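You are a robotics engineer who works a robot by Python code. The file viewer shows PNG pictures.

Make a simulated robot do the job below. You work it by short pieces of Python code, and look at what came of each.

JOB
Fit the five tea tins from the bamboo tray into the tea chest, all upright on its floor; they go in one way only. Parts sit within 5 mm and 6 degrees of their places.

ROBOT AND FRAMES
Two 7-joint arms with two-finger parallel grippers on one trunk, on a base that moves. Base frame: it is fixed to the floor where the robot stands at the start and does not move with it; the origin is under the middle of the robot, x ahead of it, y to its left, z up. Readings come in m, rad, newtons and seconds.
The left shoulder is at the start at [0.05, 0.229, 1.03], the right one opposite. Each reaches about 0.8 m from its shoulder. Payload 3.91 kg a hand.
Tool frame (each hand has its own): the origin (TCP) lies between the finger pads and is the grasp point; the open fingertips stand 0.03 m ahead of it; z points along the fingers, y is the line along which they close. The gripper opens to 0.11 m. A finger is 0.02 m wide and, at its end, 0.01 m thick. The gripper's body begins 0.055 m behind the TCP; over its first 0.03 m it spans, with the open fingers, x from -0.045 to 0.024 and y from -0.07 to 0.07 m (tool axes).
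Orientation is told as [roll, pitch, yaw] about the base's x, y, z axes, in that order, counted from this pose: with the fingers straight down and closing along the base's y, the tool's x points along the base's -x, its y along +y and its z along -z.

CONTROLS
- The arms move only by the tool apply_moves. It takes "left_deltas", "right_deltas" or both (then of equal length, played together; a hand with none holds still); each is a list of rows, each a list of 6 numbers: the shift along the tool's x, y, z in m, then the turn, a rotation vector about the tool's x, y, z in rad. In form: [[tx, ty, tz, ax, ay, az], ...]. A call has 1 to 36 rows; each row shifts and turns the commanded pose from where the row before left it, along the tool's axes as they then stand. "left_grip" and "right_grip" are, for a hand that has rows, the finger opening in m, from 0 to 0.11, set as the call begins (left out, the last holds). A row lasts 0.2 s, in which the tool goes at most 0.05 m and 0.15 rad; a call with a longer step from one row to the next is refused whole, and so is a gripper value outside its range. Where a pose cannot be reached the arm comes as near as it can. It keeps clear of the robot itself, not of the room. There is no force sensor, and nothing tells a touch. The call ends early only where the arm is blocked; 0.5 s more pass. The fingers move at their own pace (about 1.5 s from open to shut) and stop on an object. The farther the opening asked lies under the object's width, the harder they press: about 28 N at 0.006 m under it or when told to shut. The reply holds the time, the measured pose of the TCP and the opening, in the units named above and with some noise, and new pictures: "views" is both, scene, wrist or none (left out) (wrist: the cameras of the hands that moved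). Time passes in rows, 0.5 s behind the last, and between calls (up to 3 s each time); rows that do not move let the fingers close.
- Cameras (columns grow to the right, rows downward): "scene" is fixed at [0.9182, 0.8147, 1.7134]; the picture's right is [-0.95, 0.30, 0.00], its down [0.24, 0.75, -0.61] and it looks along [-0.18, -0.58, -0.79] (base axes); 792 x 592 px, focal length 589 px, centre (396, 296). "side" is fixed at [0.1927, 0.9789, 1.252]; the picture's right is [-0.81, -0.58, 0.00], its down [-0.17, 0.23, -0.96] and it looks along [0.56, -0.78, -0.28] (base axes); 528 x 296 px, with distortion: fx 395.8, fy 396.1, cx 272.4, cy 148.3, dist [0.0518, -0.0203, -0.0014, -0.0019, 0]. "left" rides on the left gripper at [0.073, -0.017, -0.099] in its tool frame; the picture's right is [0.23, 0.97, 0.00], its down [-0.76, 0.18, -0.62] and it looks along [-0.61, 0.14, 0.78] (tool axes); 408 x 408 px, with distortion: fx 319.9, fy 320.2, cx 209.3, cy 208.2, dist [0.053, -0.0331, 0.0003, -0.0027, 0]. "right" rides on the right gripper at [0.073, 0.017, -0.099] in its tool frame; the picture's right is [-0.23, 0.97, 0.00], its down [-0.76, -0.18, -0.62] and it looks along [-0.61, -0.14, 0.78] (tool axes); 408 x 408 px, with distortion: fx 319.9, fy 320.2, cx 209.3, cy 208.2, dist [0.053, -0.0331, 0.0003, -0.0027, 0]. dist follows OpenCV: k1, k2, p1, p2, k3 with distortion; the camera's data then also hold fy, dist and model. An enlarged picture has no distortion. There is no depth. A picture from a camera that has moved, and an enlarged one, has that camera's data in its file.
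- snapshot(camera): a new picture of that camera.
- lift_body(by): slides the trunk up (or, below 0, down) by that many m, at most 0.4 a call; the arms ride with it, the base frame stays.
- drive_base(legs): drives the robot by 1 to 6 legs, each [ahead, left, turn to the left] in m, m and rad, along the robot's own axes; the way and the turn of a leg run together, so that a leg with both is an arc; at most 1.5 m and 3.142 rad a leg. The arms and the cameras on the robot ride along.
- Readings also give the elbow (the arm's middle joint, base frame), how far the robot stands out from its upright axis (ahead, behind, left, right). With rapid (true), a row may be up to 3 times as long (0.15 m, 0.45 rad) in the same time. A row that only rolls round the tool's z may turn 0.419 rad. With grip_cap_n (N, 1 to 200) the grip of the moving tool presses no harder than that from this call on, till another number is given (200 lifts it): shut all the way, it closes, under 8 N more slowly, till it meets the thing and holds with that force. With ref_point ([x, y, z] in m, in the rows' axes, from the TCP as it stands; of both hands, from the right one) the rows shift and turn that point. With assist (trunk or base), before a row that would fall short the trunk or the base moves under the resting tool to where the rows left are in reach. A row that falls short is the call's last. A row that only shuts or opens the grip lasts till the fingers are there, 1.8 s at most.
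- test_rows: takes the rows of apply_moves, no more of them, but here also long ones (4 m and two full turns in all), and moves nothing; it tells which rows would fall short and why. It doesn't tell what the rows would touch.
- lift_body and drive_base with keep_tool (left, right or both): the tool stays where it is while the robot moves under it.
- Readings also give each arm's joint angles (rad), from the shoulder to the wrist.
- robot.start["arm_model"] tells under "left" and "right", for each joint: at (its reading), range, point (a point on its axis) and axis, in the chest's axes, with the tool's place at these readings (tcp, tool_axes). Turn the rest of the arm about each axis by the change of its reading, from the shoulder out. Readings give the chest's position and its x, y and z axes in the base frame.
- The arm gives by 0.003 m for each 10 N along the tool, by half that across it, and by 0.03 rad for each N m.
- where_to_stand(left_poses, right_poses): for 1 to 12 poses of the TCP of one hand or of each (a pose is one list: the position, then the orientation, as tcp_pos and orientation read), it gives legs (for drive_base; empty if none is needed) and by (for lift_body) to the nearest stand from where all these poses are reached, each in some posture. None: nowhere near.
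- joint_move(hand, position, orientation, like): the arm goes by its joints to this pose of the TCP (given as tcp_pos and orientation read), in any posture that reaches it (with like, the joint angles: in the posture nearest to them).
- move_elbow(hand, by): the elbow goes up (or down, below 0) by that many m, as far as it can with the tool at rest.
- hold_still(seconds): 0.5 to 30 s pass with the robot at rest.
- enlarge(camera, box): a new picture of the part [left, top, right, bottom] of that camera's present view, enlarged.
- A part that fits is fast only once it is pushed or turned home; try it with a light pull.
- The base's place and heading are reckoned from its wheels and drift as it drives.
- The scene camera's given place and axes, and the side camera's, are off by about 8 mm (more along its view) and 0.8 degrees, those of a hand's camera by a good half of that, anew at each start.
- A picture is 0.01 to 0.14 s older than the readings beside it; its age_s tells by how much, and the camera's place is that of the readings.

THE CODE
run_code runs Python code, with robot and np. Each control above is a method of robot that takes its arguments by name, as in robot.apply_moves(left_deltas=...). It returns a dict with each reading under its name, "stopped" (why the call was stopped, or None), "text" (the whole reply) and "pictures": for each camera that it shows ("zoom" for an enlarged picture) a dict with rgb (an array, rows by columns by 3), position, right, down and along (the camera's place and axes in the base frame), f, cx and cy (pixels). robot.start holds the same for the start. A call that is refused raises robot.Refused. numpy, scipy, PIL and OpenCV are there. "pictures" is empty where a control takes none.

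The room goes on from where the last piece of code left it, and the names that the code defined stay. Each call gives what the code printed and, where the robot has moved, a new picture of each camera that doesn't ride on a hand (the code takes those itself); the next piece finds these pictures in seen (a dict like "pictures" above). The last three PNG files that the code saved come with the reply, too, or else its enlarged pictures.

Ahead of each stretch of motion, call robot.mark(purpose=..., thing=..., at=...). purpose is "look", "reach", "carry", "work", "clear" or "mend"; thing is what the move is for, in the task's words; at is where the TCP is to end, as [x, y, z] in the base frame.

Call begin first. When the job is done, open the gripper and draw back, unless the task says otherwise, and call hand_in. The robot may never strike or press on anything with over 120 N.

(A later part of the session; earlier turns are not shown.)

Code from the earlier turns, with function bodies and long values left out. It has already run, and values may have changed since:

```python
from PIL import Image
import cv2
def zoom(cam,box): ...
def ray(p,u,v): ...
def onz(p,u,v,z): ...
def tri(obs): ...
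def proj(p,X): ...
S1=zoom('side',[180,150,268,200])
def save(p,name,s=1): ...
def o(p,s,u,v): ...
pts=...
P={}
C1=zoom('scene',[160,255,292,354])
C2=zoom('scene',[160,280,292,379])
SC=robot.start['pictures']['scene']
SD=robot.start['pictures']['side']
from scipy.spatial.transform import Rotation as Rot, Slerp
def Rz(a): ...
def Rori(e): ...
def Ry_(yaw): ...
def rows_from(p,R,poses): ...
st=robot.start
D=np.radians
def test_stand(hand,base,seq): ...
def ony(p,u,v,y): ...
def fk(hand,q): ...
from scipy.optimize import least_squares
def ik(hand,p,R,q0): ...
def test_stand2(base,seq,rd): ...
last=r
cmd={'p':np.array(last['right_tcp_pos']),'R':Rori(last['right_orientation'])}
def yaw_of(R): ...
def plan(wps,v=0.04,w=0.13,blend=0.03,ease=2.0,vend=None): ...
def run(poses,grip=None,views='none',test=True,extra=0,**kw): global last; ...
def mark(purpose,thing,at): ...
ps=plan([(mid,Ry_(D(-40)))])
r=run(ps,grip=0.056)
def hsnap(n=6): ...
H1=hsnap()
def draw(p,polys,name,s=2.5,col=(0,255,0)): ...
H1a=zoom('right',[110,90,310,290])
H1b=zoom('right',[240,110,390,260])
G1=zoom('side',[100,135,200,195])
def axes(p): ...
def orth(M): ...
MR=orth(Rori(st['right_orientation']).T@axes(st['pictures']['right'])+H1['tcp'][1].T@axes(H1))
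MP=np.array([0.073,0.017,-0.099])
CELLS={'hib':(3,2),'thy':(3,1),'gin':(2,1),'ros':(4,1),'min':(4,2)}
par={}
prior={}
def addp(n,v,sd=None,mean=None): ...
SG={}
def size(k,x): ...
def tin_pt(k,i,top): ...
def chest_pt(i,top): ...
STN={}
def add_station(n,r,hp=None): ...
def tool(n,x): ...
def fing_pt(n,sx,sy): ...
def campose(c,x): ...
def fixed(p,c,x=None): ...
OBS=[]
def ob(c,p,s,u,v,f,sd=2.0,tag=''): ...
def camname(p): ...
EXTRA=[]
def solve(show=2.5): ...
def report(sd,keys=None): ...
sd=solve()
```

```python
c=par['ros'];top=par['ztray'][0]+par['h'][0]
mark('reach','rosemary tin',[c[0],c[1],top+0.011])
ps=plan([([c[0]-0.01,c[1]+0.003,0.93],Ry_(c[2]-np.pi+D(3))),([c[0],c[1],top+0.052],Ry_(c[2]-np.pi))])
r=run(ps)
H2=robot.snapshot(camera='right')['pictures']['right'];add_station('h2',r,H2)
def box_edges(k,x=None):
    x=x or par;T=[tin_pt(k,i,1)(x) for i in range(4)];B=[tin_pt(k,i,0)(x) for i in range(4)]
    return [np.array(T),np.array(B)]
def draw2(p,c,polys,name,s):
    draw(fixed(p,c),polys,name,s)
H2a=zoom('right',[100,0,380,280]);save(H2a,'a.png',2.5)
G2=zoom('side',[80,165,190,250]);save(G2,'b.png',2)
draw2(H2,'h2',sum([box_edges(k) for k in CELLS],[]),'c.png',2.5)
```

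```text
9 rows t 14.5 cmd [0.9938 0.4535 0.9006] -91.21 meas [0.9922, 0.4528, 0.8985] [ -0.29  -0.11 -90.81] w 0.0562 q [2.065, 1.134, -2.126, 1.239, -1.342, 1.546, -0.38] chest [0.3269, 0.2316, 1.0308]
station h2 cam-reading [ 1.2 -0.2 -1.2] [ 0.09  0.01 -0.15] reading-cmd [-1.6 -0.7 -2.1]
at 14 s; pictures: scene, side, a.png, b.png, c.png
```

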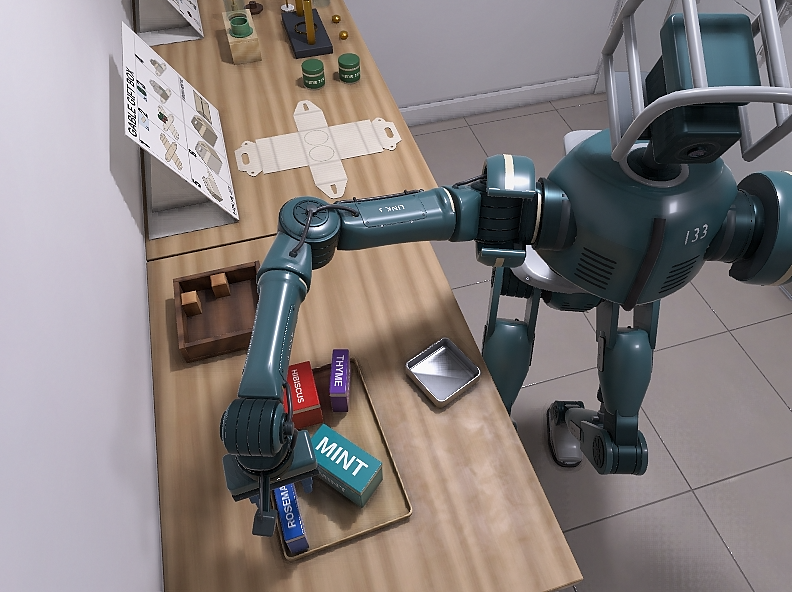

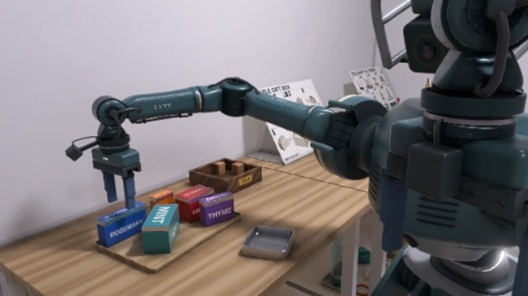

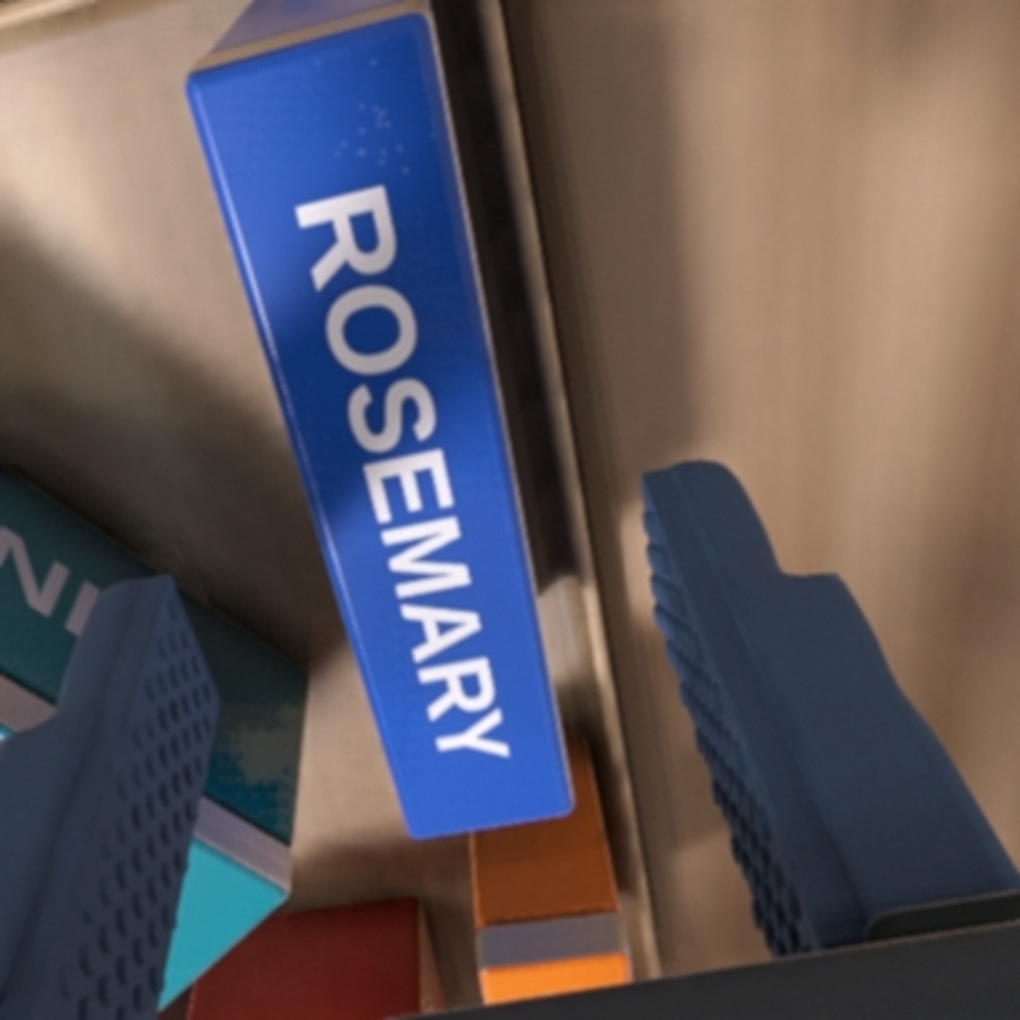

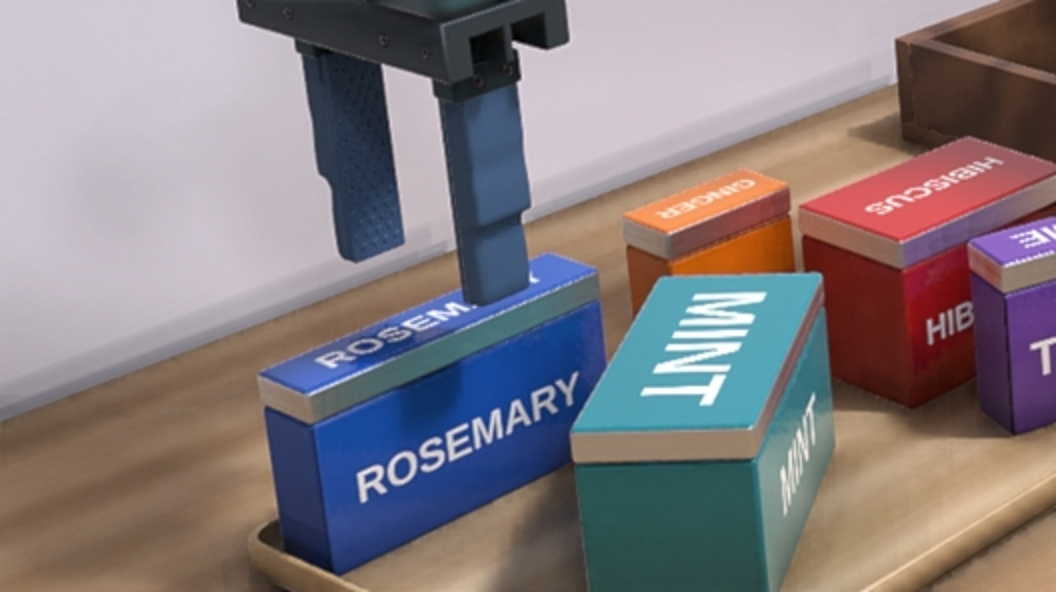

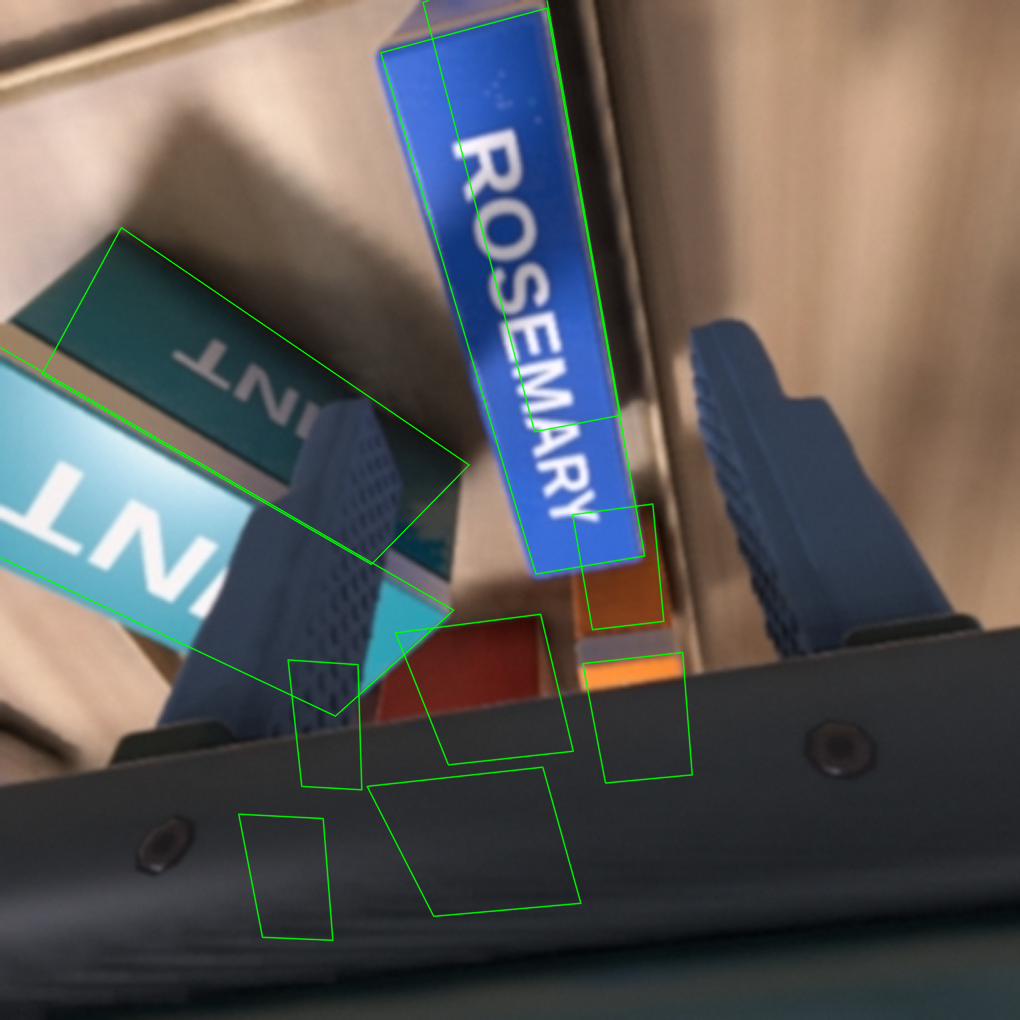

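```python
print(H2['position'],H2a['position'],robot.snapshot(camera='right')['pictures']['right']['position'])
for (u,v),f in [((186,74),tin_pt('ros',2,1)),((431,10),tin_pt('ros',3,1)),((576,812),tin_pt('ros',0,1)),((411,841),tin_pt('ros',1,1)),((290,893),tin_pt('min',0,1)),((308,670),tin_pt('min',0,0)),((419,897),tin_pt('hib',3,0)),((480,969),tin_pt('gin',2,1)),((628,954),tin_pt('gin',3,1)),((169,574),fing_pt('h2',1,-1)),((220,700),fing_pt('h2',-1,-1)),((642,473),fing_pt('h2',1,1))]:
    ob('h2',H2a,2.5,u,v,f,3,'h2a %d,%d'%(u,v))
ob('side',G2,2,358,262,fing_pt('h2',1,1),3,'g2');ob('side',G2,2,404,243,fing_pt('h2',-1,1),3,'g2')
sd=solve();report(sd)
```

```text
[1.0121 0.5253 0.9962] [1.0121 0.5253 0.9962] [1.0121 0.5253 0.9962]
rms 0.51 []
drift [ 0.0073 -0.0364 -0.0445] +- [0.0061 0.0055 0.0071]
scene [ 0.0005 -0.0006 -0.0065  0.0035  0.006  -0.0011] +- [0.0047 0.0048 0.0036 0.003  0.0031 0.0063]
side [-0.0004  0.0001  0.0008  0.005  -0.0071  0.0007] +- [0.0047 0.0049 0.0023 0.0017 0.0021 0.0063]
mount [ 0.0003 -0.0024  0.002  -0.0026  0.0058  0.0019] +- [0.0006 0.0005 0.0011 0.0026 0.003  0.0032]
cell [0.0289 0.002 ] +- [0.0001 0.0002]
h [0.0657] +- [0.0005]
ztray [0.7842] +- [0.001]
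fing [0.0097 0.0009 0.0299] +- [0.0002 0.0002 0.0005]
hib [0.9313 0.2792 1.5043] +- [0.0008 0.0009 0.0052]
thy [0.8588 0.2748 1.2195] +- [0.0009 0.001  0.0057]
gin [0.9946 0.3338 1.4959] +- [0.0007 0.0008 0.0073]
ros [0.9934 0.4538 1.5487] +- [0.0005 0.0006 0.004 ]
min [0.8996 0.4205 2.1894] +- [0.0005 0.0006 0.0041]
chest [ 1.0201  0.0452 -0.0596] +- [0.0017 0.0022 0.0043]
cdim [0.1659 0.1652 0.828  0.7786 0.779 ] +- [0.0008 0.001  0.0013 0.0015 0.05  ]
st_h1 [ 0.0001  0.0001  0.0004  0.0001  0.0003 -0.0005] +- [0.0005 0.0004 0.0005 0.0016 0.0016 0.0016]
st_h2 [-0.0001 -0.0001 -0.0004  0.0001 -0.0002  0.0006] +- [0.0005 0.0004 0.0005 0.0017 0.0017 0.0016]
at 14 s; pictures: none, as the robot has not moved
```

```python
off={'p':np.zeros(3),'R':np.eye(3)}
def set_off(n):
    p,R=tool(n,par);off['p']=p-cmd['p'];off['R']=R@cmd['R'].T
    print('off mm',(off['p']*1000).round(1),'deg',np.degrees(Rot.from_matrix(off['R']).as_rotvec()).round(2))
def C(p,yaw=None,R=None):
    return (np.array(p,float)-off['p'],off['R'].T@(Ry_(yaw) if R is None else R))
set_off('h2')
c=par['ros'];top=par['ztray'][0]+par['h'][0]
g=[c[0],c[1],top+0.010]
mark('reach','rosemary tin',g)
r=run(plan([C(g,c[2]-np.pi)],v=0.02))
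r=run([],grip=0.0,extra=1,test=False)
H3=robot.snapshot(camera='right')['pictures']['right'];add_station('h3',r,H3)
H3a=zoom('right',[100,0,380,280]);save(H3a,'a.png',2.5)
G3=zoom('side',[80,175,190,260]);save(G3,'b.png',2)
```

```text
off mm [-1.1 -0.8 -3.1] deg [-0.06  0.28  0.36]
4 rows t 15.8 cmd [0.9945 0.4546 0.863 ] -91.62 meas [0.9938, 0.4566, 0.8617] [  0.23  -0.17 -91.39] w 0.0562 q [1.986, 1.131, -2.131, 1.248, -1.353, 1.461, -0.363] chest [0.3269, 0.2315, 1.0308]
1 rows t 16.6 cmd [0.9945 0.4546 0.863 ] -91.62 meas [0.9938, 0.4563, 0.8618] [  0.34   0.29 -91.39] w 0.0271 q [1.99, 1.138, -2.129, 1.255, -1.356, 1.456, -0.36] chest [0.327, 0.2316, 1.0308]
station h3 cam-reading [ 0.7 -0.1 -0.9] [-0.05 -0.01 -0.14] reading-cmd [-0.7  1.7 -1.2]
at 17 s; pictures: scene, side, a.png, b.png
```

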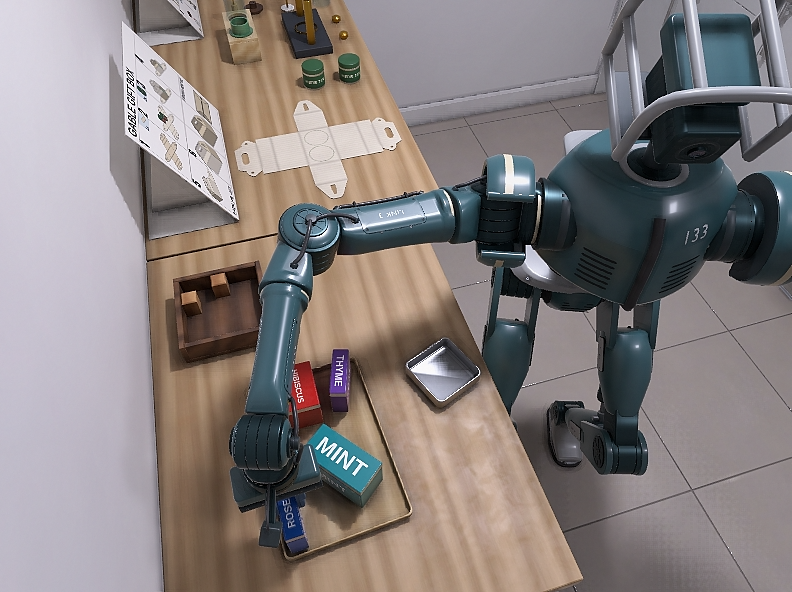

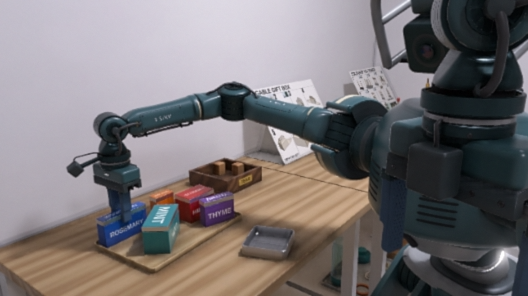

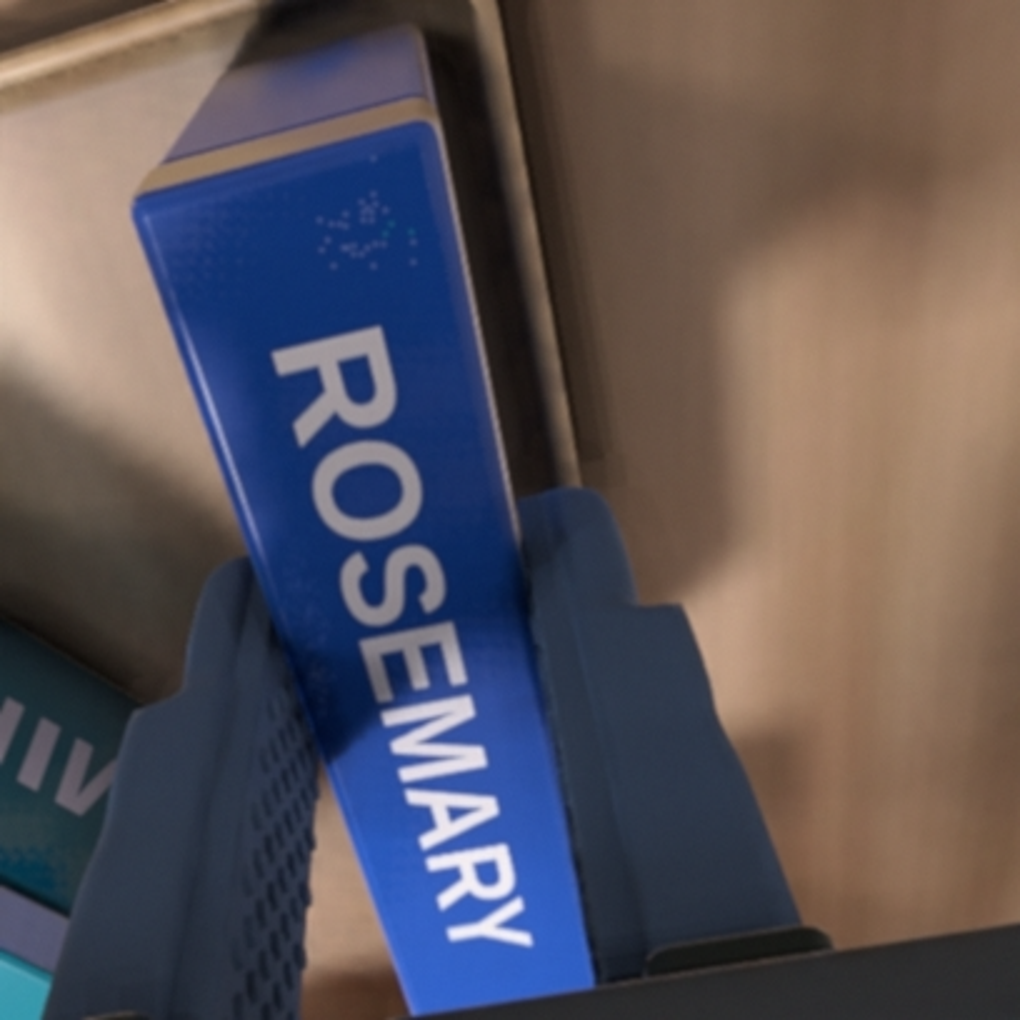

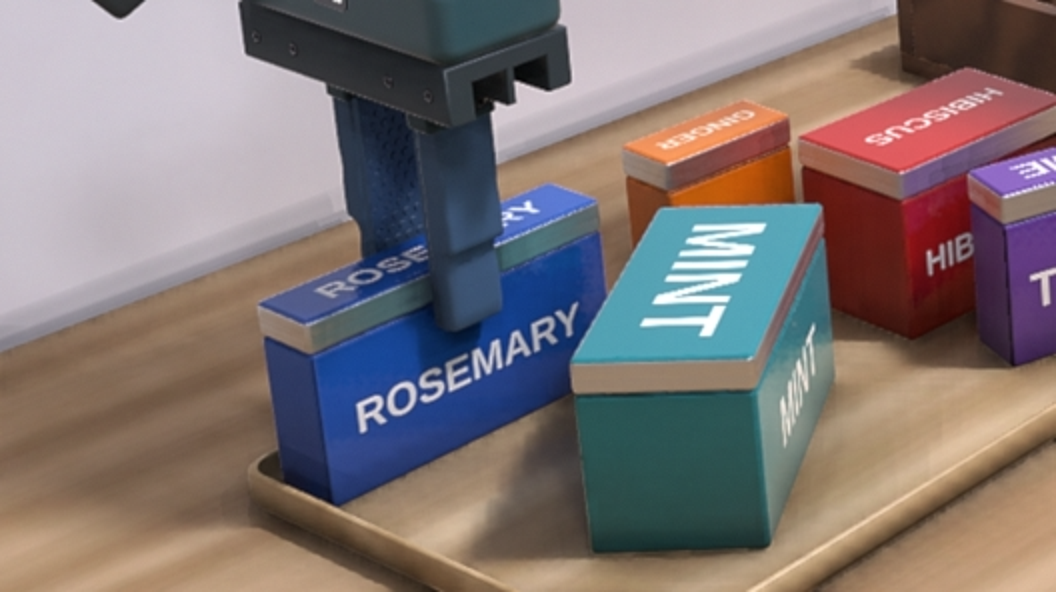

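```python
def chest_xy(lx,ly,x=None):
    c=(x or par)['chest'];return (Rz(c[2])@np.array([lx,ly,0]))[:2]+c[:2]
off['p']=np.array([-0.0007,0.0,-0.0025])
xy=chest_xy(-0.0145,0.058);cy_=par['chest'][2]
p0=cmd['p']+off['p']
mark('carry','rosemary tin',[xy[0],xy[1],0.866])
y0=par['ros'][2]-np.pi
ps=plan([C(p0+[0,0,0.092],y0),C([xy[0],xy[1]+0.01,0.952],cy_),C([xy[0],xy[1],0.916],cy_)],blend=0.03)
r=run(ps)
H4=robot.snapshot(camera='right')['pictures']['right'];add_station('h4',r,H4)
H4a=zoom('right',[0,0,408,408]);save(H4a,'a.png',2.5)
G4=zoom('side',[170,125,275,200]);save(G4,'b.png',2)
K4=zoom('scene',[150,270,300,382]);save(K4,'c.png',1.5)
```

```text
16 rows t 20.3 cmd [1.0098 0.104  0.9185] -3.77 meas [1.01, 0.1066, 0.9162] [ 0.17 -0.34 -3.72] w 0.0271 q [1.529, 2.033, -1.321, 1.541, -1.562, 1.778, -2.438] chest [0.3277, 0.2321, 1.0329]
station h4 cam-reading [-0.2  0.6 -0.4] [ 0.02  0.05 -0.05] reading-cmd [ 0.2  2.6 -2.3]
at 20 s; pictures: scene, side, a.png, b.png, c.png
```

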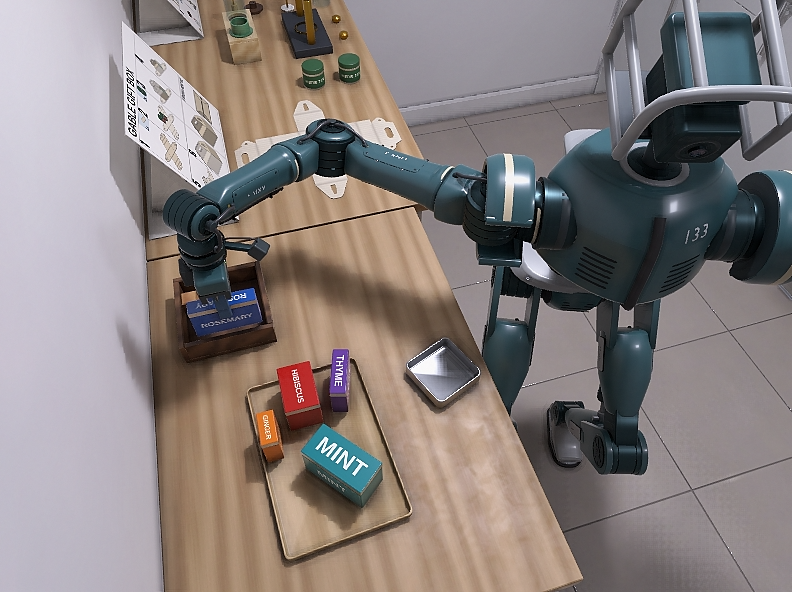

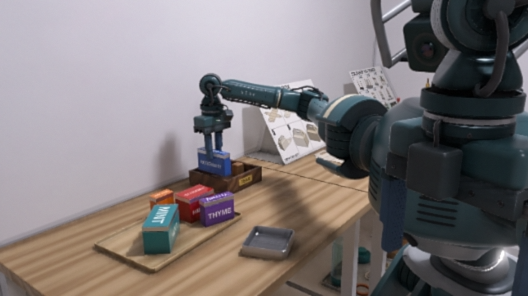

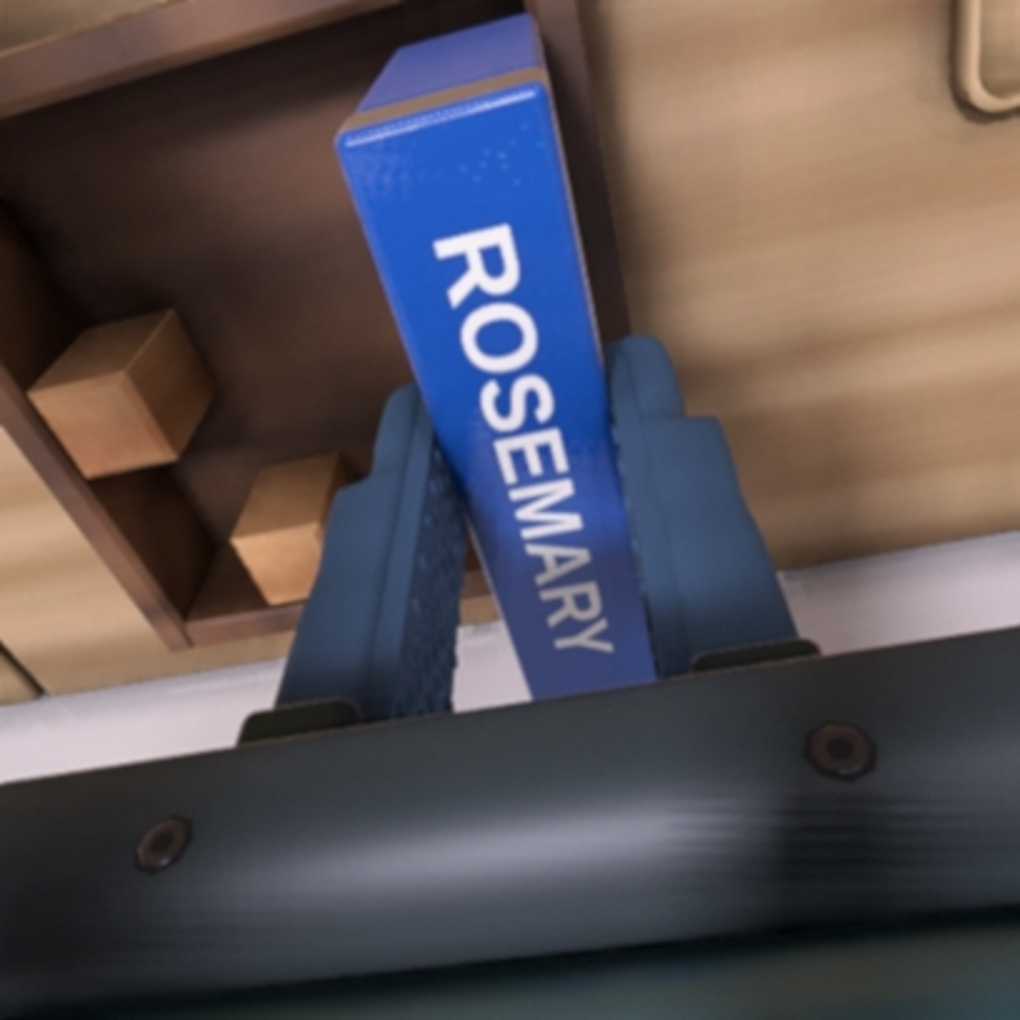

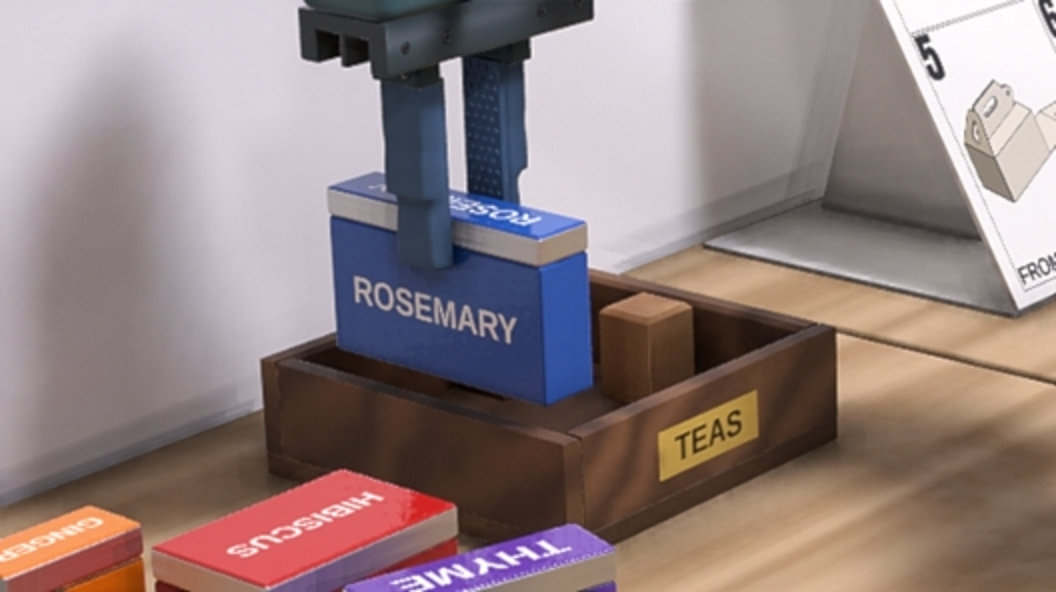

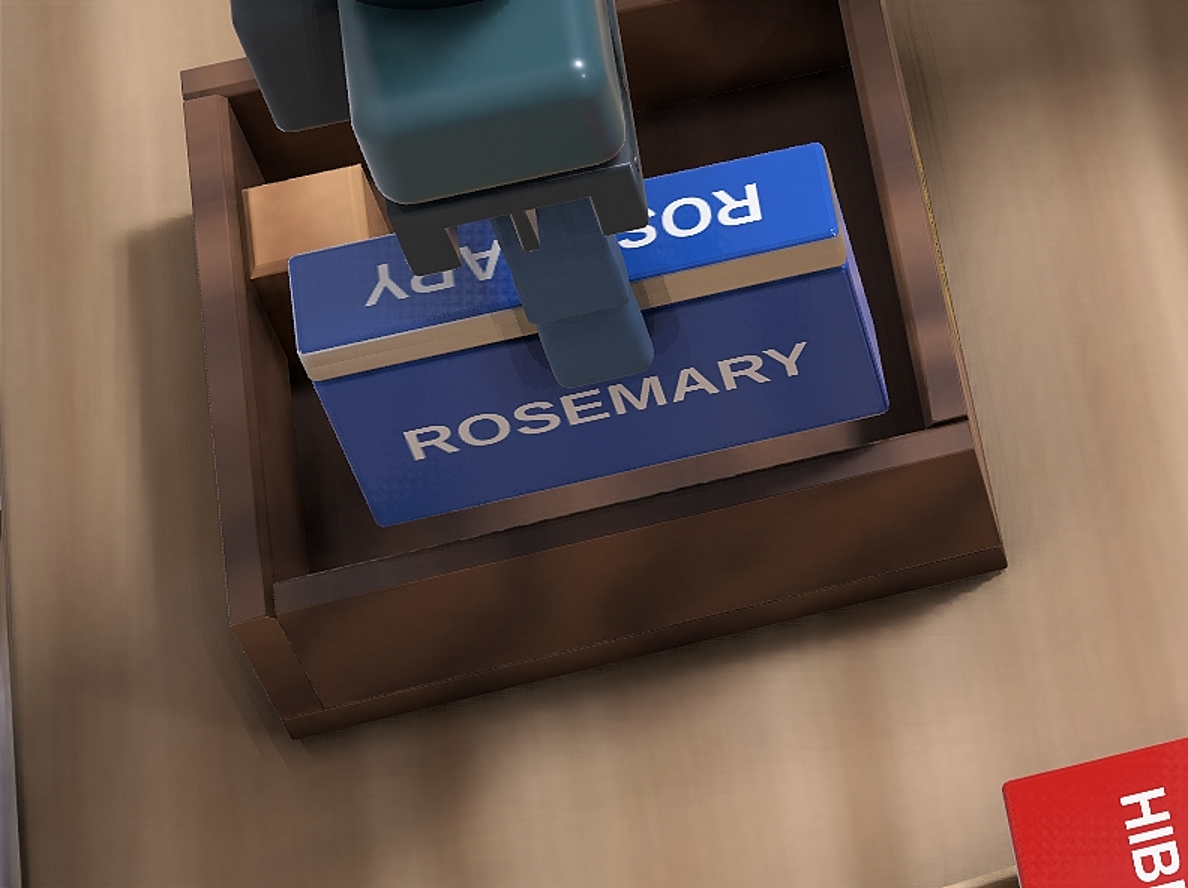

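```python
H4b=zoom('right',[120,0,260,140]);H4c=zoom('right',[0,110,160,270])
def gam(p,g=0.6):
    q=dict(p);q['rgb']=(255*(p['rgb']/255.)**g).astype(np.uint8);return q
save(gam(H4b),'a.png',2.5);save(gam(H4c),'b.png',2.5)
G4b=zoom('side',[182,143,270,193]);save(gam(G4b,0.7),'c.png',2)
```

```text
at 20 s; pictures: a.png, b.png, c.png
```

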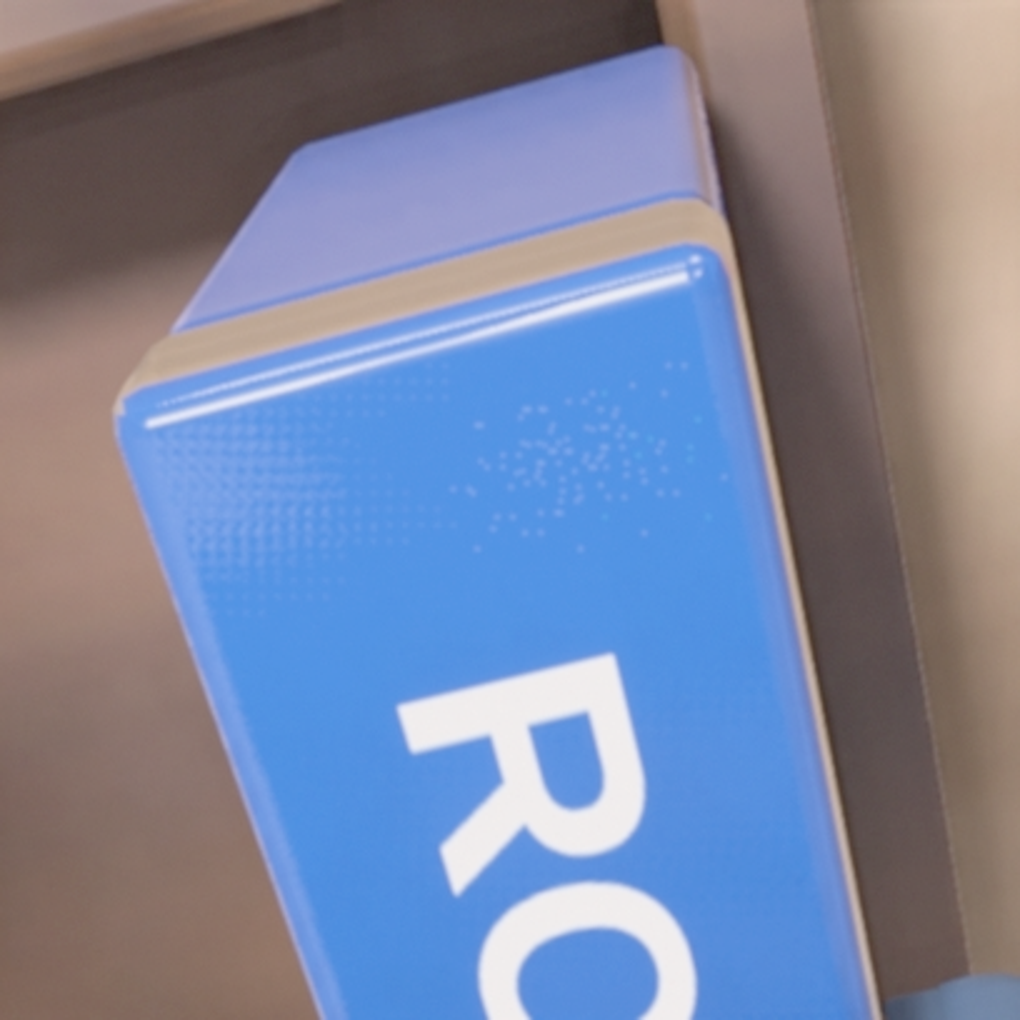

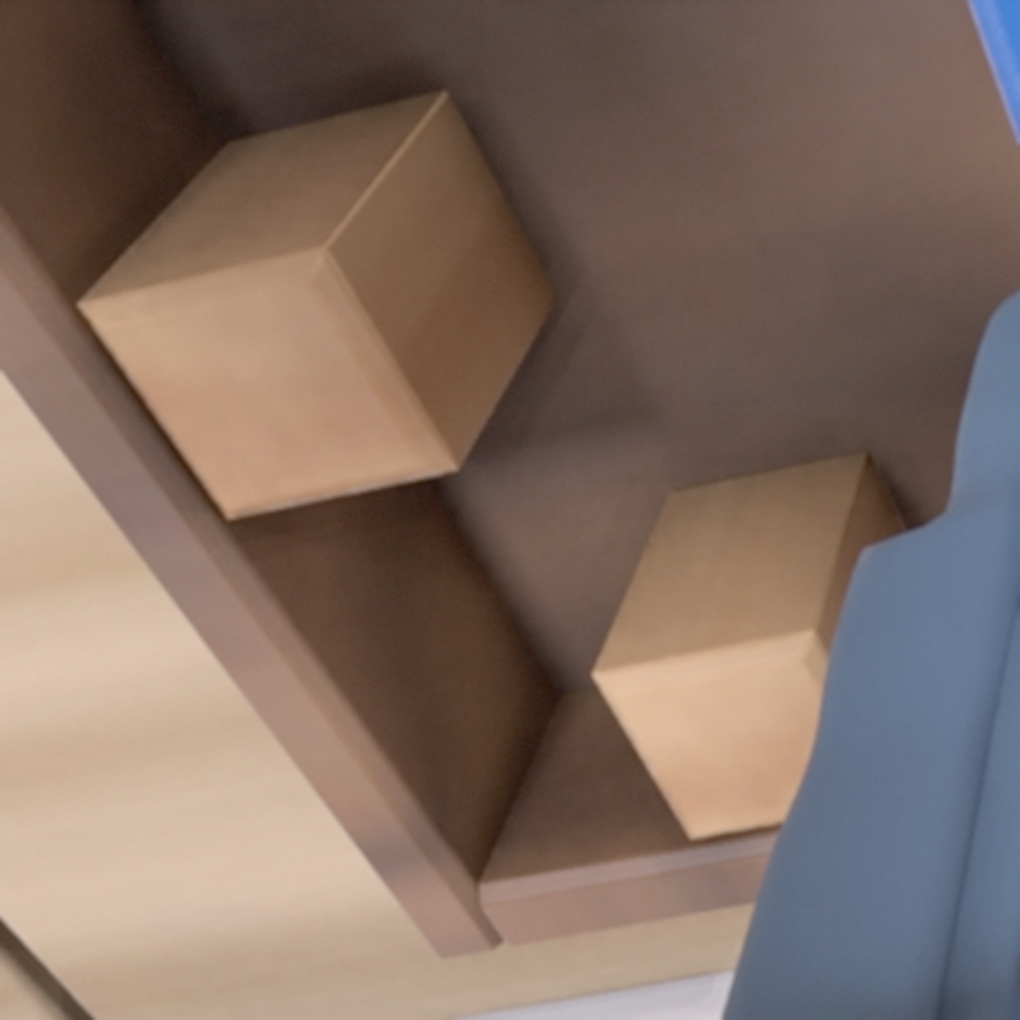

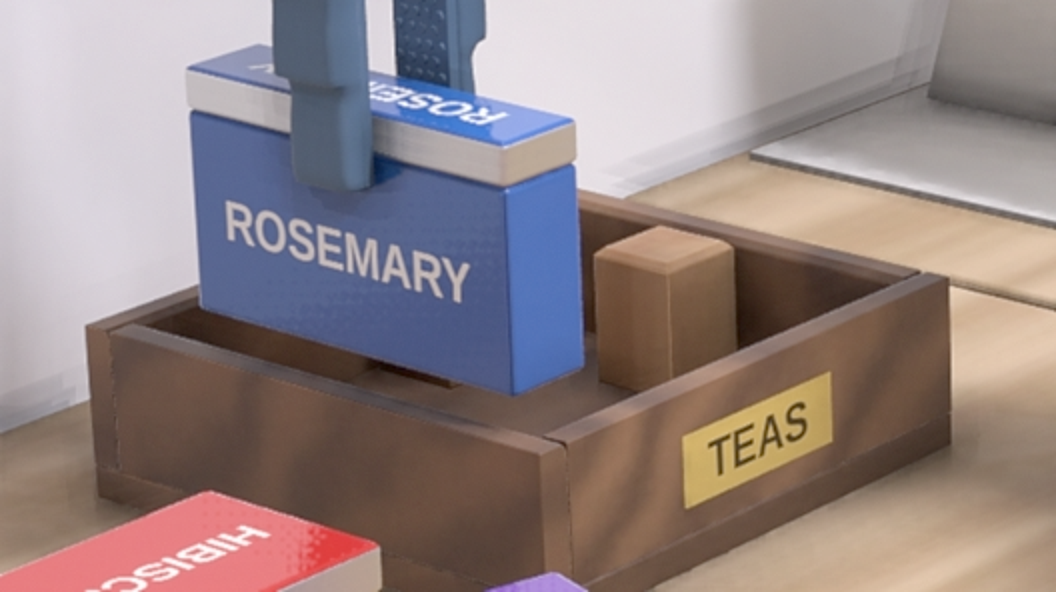

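```python
addp('inner',[0.073,0.073,0.003],[0.01,0.01,0.001])   # half x, half y, chamfer depth
addp('postA',[0.058,-0.029]);addp('postB',[0,-0.058]);addp('post',[0.014,0.826],[0.003,0.01])
def cl(x,lx,ly,z): return np.r_[chest_xy(lx,ly,x),z]
def post_pt(k,sx,sy,top):
    return lambda x: cl(x,x[k][0]+sx*x['post'][0],x[k][1]+sy*x['post'][0],x['post'][1] if top else x['cdim'][4])
def inner_pt(sx,sy,top):
    return lambda x: cl(x,sx*x['inner'][0],sy*x['inner'][1],x['cdim'][2]-x['inner'][2] if top else x['cdim'][4])
def obl(c,p,s,u,v,f1,f2,sd=2.0):
    a=np.array([(u/s-p['cx'])/p['f'],(v/s-p['cy'])/p['f'],1.]);sdn=sd/s/p['f']
    def g(x):
        o_,A=campose(c,x);n=np.cross(A.T@(f1(x)-o_),A.T@(f2(x)-o_))
        return np.array([n@a/np.hypot(n[0],n[1])/sdn])
    EXTRA.append(g)
for k,l in {'postA':[((1,-1,1),(186,349)),((-1,-1,1),(321,320)),((-1,1,1),(331,419)),((1,1,1),(195,450)),((1,1,0),(248,555)),((-1,1,0),(378,527))],
            'postB':[((1,-1,1),(452,186)),((-1,-1,1),(582,159)),((-1,1,1),(596,254)),((1,1,1),(464,283)),((1,1,0),(508,391)),((-1,1,0),(634,363))]}.items():
    for s_,uv in l: ob('scene',C1,1.5,*uv,post_pt(k,*s_),2.5,k+str(s_))
for k,l in {'postA':[((1,1,1),(398,160)),((-1,1,1),(469,180)),((-1,-1,1),(537,153)),((-1,1,0),(474,304)),((-1,-1,0),(541,278))],
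            'postB':[((1,1,1),(618,170)),((-1,1,1),(692,191)),((-1,-1,1),(757,165))]}.items():
    for s_,uv in l: ob('side',S1,2,*uv,post_pt(k,*s_),2.5,k+str(s_))
for k,l in {'postA':[((-1,-1,1),(591,674)),((-1,1,1),(815,631)),((1,-1,1),(692,840)),((-1,-1,0),(670,491)),((-1,1,0),(867,453))],
            'postB':[((-1,-1,1),(77,303)),((-1,1,1),(327,247)),((1,1,1),(459,470)),((1,-1,1),(228,520)),((-1,-1,0),(229,143)),((-1,1,0),(445,90)),((1,1,0),(556,295))]}.items():
    for s_,uv in l: ob('h4',H4c,2.5,*uv,post_pt(k,*s_),4,k+str(s_))
ob('h4',H4c,2.5,440,957,chest_pt(0,1),4,'c0');ob('h4',H4c,2.5,480,883,inner_pt(1,-1,1),4,'i0');ob('h4',H4c,2.5,562,693,inner_pt(1,-1,0),5,'i0b')
obl('h4',H4c,2.5,0,372,chest_pt(0,1),chest_pt(1,1),3);obl('h4',H4c,2.5,755,903,chest_pt(0,1),chest_pt(3,1),3)
obl('h4',H4c,2.5,0,208,inner_pt(1,-1,1),inner_pt(-1,-1,1),3)
for uv in [(0,100),(345,0)]: obl('h4',H4b,2.5,*uv,inner_pt(-1,-1,1),inner_pt(-1,1,1),3)
obl('h4',H4b,2.5,659,15,inner_pt(1,1,1),inner_pt(-1,1,1),3)
for uv in [(808,0),(970,970)]: obl('h4',H4b,2.5,*uv,chest_pt(2,1),chest_pt(3,1),3)
for uv in [(750,234),(868,209),(400,313)]: obl('scene',C1,1.5,*uv,inner_pt(1,-1,0),inner_pt(-1,-1,0),3)
for uv in [(243,580),(260,775)]: obl('scene',C1,1.5,*uv,inner_pt(1,-1,0),inner_pt(1,1,0),3)
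HELD={}
def add_held(n,k,along_x=True,init=(0,0,0.011)):
    HELD[n]=(k,along_x);addp('held_'+n,list(init)+[0,0,0],[0.01,0.002,0.005,D(5),D(5),D(3)])
def held_pt(n,stn,sx,sy,top):
    def f(x):
        k,ax=HELD[n];s_=size(k,x);s_=s_ if ax else s_[::-1];e=x['held_'+n];p,R=tool(stn,x)
        return p+R@(e[:3]+Rot.from_rotvec(e[3:]).as_matrix()@np.array([sx*s_[0]/2,sy*s_[1]/2,0 if top else x['h'][0]]))
    return f
add_held('ros','ros')
for s_,uv in [((-1,-1,1),(287,256)),((1,-1,1),(822,141)),((1,1,1),(839,235)),((-1,1,1),(298,355)),((-1,1,0),(382,528)),((1,1,0),(889,412))]: ob('scene',K4,1.5,*uv,held_pt('ros','h4',*s_),2.5,'hr'+str(s_))
for s_,uv in [((-1,1,1),(185,68)),((-1,-1,1),(260,43)),((1,-1,1),(576,120)),((1,1,1),(504,148)),((-1,1,0),(200,307)),((1,1,0),(514,397)),((1,-1,0),(585,369))]: ob('side',G4b,2,*uv,held_pt('ros','h4',*s_),2.5,'hr'+str(s_))
for s_,uv in [((1,-1,1),(110,405)),((1,1,1),(724,240)),((1,-1,0),(295,150)),((1,1,0),(688,38))]: ob('h4',H4b,2.5,*uv,held_pt('ros','h4',*s_),8,'hr'+str(s_))
obl('h4',H4a,2.5,533,698,held_pt('ros','h4',1,-1,1),held_pt('ros','h4',-1,-1,1),3)
obl('h4',H4a,2.5,657,680,held_pt('ros','h4',1,1,1),held_pt('ros','h4',-1,1,1),3)
sd=solve();report(sd,['drift','mount','cell','h','ztray','chest','cdim','inner','postA','postB','post','held_ros','st_h4','hib','min','gin','thy'])
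def to_chest(X):
    c=par['chest'];X=np.atleast_2d(X);return np.c_[(X[:,:2]-c[:2])@Rz(c[2])[:2,:2],X[:,2]-par['cdim'][4]]
def held_rep(n,stn):
    for top in (1,0):
        Q=to_chest([held_pt(n,stn,sx,sy,top)(par) for sx,sy in [(1,1),(1,-1),(-1,-1),(-1,1)]])*1000
        print('top' if top else 'bot',Q.round(1).tolist(),'c',Q.mean(0).round(1))
held_rep('ros','h4')
```

```text
rms 0.49 []
drift [ 0.0065 -0.0362 -0.0462] +- [0.0059 0.0051 0.0064]
mount [ 0.0002 -0.0025  0.0023 -0.0038  0.005   0.0028] +- [0.0005 0.0004 0.0009 0.0023 0.0023 0.0021]
cell [0.0289 0.0021] +- [0.0001 0.0002]
h [0.0659] +- [0.0003]
ztray [0.7842] +- [0.0008]
chest [ 1.0195  0.0451 -0.0618] +- [0.0007 0.0007 0.0025]
cdim [0.1657 0.1655 0.8283 0.779  0.7889] +- [0.0005 0.0006 0.001  0.001  0.0011]
inner [0.073  0.0729 0.0022] +- [0.0003 0.0003 0.0005]
postA [ 0.058 -0.029] +- [0.0003 0.0003]
postB [-0.     -0.0578] +- [0.0002 0.0003]
post [0.0139 0.8265] +- [0.0001 0.001 ]
held_ros [-0.0029 -0.0001  0.0118  0.0023 -0.0006  0.0008] +- [0.0004 0.0003 0.0009 0.0054 0.0037 0.0038]
st_h4 [ 0.0001 -0.     -0.0001  0.0006 -0.0002  0.0004] +- [0.0005 0.0005 0.0005 0.0017 0.0016 0.0015]
hib [0.931  0.2793 1.502 ] +- [0.0005 0.0005 0.004 ]
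min [0.8996 0.4205 2.1875] +- [0.0005 0.0005 0.0029]
gin [0.9942 0.3337 1.4937] +- [0.0004 0.0005 0.0064]
thy [0.8586 0.2751 1.2176] +- [0.0005 0.0005 0.0047]
top [[-67.0, 74.6, 114.9], [-67.1, 47.8, 114.9], [46.4, 47.4, 115.6], [46.5, 74.2, 115.6]] c [-10.3  61.  115.3]
bot [[-66.6, 74.7, 49.0], [-66.7, 47.9, 49.0], [46.8, 47.5, 49.7], [46.9, 74.2, 49.7]] c [-9.9 61.1 49.3]
at 20 s; pictures: none, as the robot has not moved
```

```python
def tool_for(n,lx,ly,zb,yaw_rel,dyaw=0.0):
    """tool pose that puts the held tin upright, bottom centre at chest (lx,ly), zb above the floor"""
    e=par['held_'+n];Rt=Ry_(par['chest'][2]+yaw_rel+dyaw);R=Rt@Rot.from_rotvec(e[3:]).as_matrix().T
    topc=np.r_[chest_xy(lx,ly),par['cdim'][4]+zb+par['h'][0]]
    return topc-R@e[:3],R
def station(n):
    H=robot.snapshot(camera='right')['pictures']['right'];add_station(n,last,H);return H
set_off('h4')
p,R=tool_for('ros',-0.015,0.0584,0.0415,0)
mark('carry','rosemary tin',tool_for('ros',-0.015,0.0584,0,0)[0])
r=run(plan([C(p,R=R)],v=0.01))
H5=station('h5');held_rep('ros','h5')
def chest_polys():
    x=par;L=[np.array([chest_pt(i,1)(x) for i in range(4)]),np.array([inner_pt(sx,sy,1)(x) for sx,sy in SG['chest']])]
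    for k in ('postA','postB'): L.append(np.array([post_pt(k,sx,sy,1)(x) for sx,sy in SG['chest']]))
    return L
def held_polys(n,stn): return [np.array([held_pt(n,stn,sx,sy,t)(par) for sx,sy in SG['chest']]) for t in (1,0)]
H5a=zoom('right',[0,0,280,280]);draw2(gam(H5a),'h5',chest_polys()+held_polys('ros','h5'),'a.png',2.5)
K5=zoom('scene',[160,280,292,379]);draw2(gam(K5,0.8),'scene',chest_polys()+held_polys('ros','h5'),'b.png',1.5)
```

```text
off mm [ 0.2  2.9 -2.6] deg [ 0.13 -0.06  0.05]
3 rows t 21.2 cmd [1.0051 0.1017 0.9107] -3.55 meas [1.0059, 0.1046, 0.9087] [ 0.17  0.11 -3.72] w 0.0271 q [1.532, 2.054, -1.344, 1.562, -1.55, 1.763, -2.436] chest [0.3276, 0.2321, 1.0328]
station h5 cam-reading [-1.3 -0.   0.7] [0.08 0.04 0.02] reading-cmd [ 0.8  2.9 -2. ]
top [[-71.8, 72.0, 108.5], [-71.9, 45.2, 108.5], [41.7, 44.8, 108.3], [41.8, 71.6, 108.3]] c [-15.   58.4 108.4]
bot [[-71.9, 72.1, 42.6], [-72.0, 45.3, 42.6], [41.6, 44.9, 42.4], [41.7, 71.7, 42.4]] c [-15.2  58.5  42.5]
at 21 s; pictures: scene, side, a.png, b.png
```

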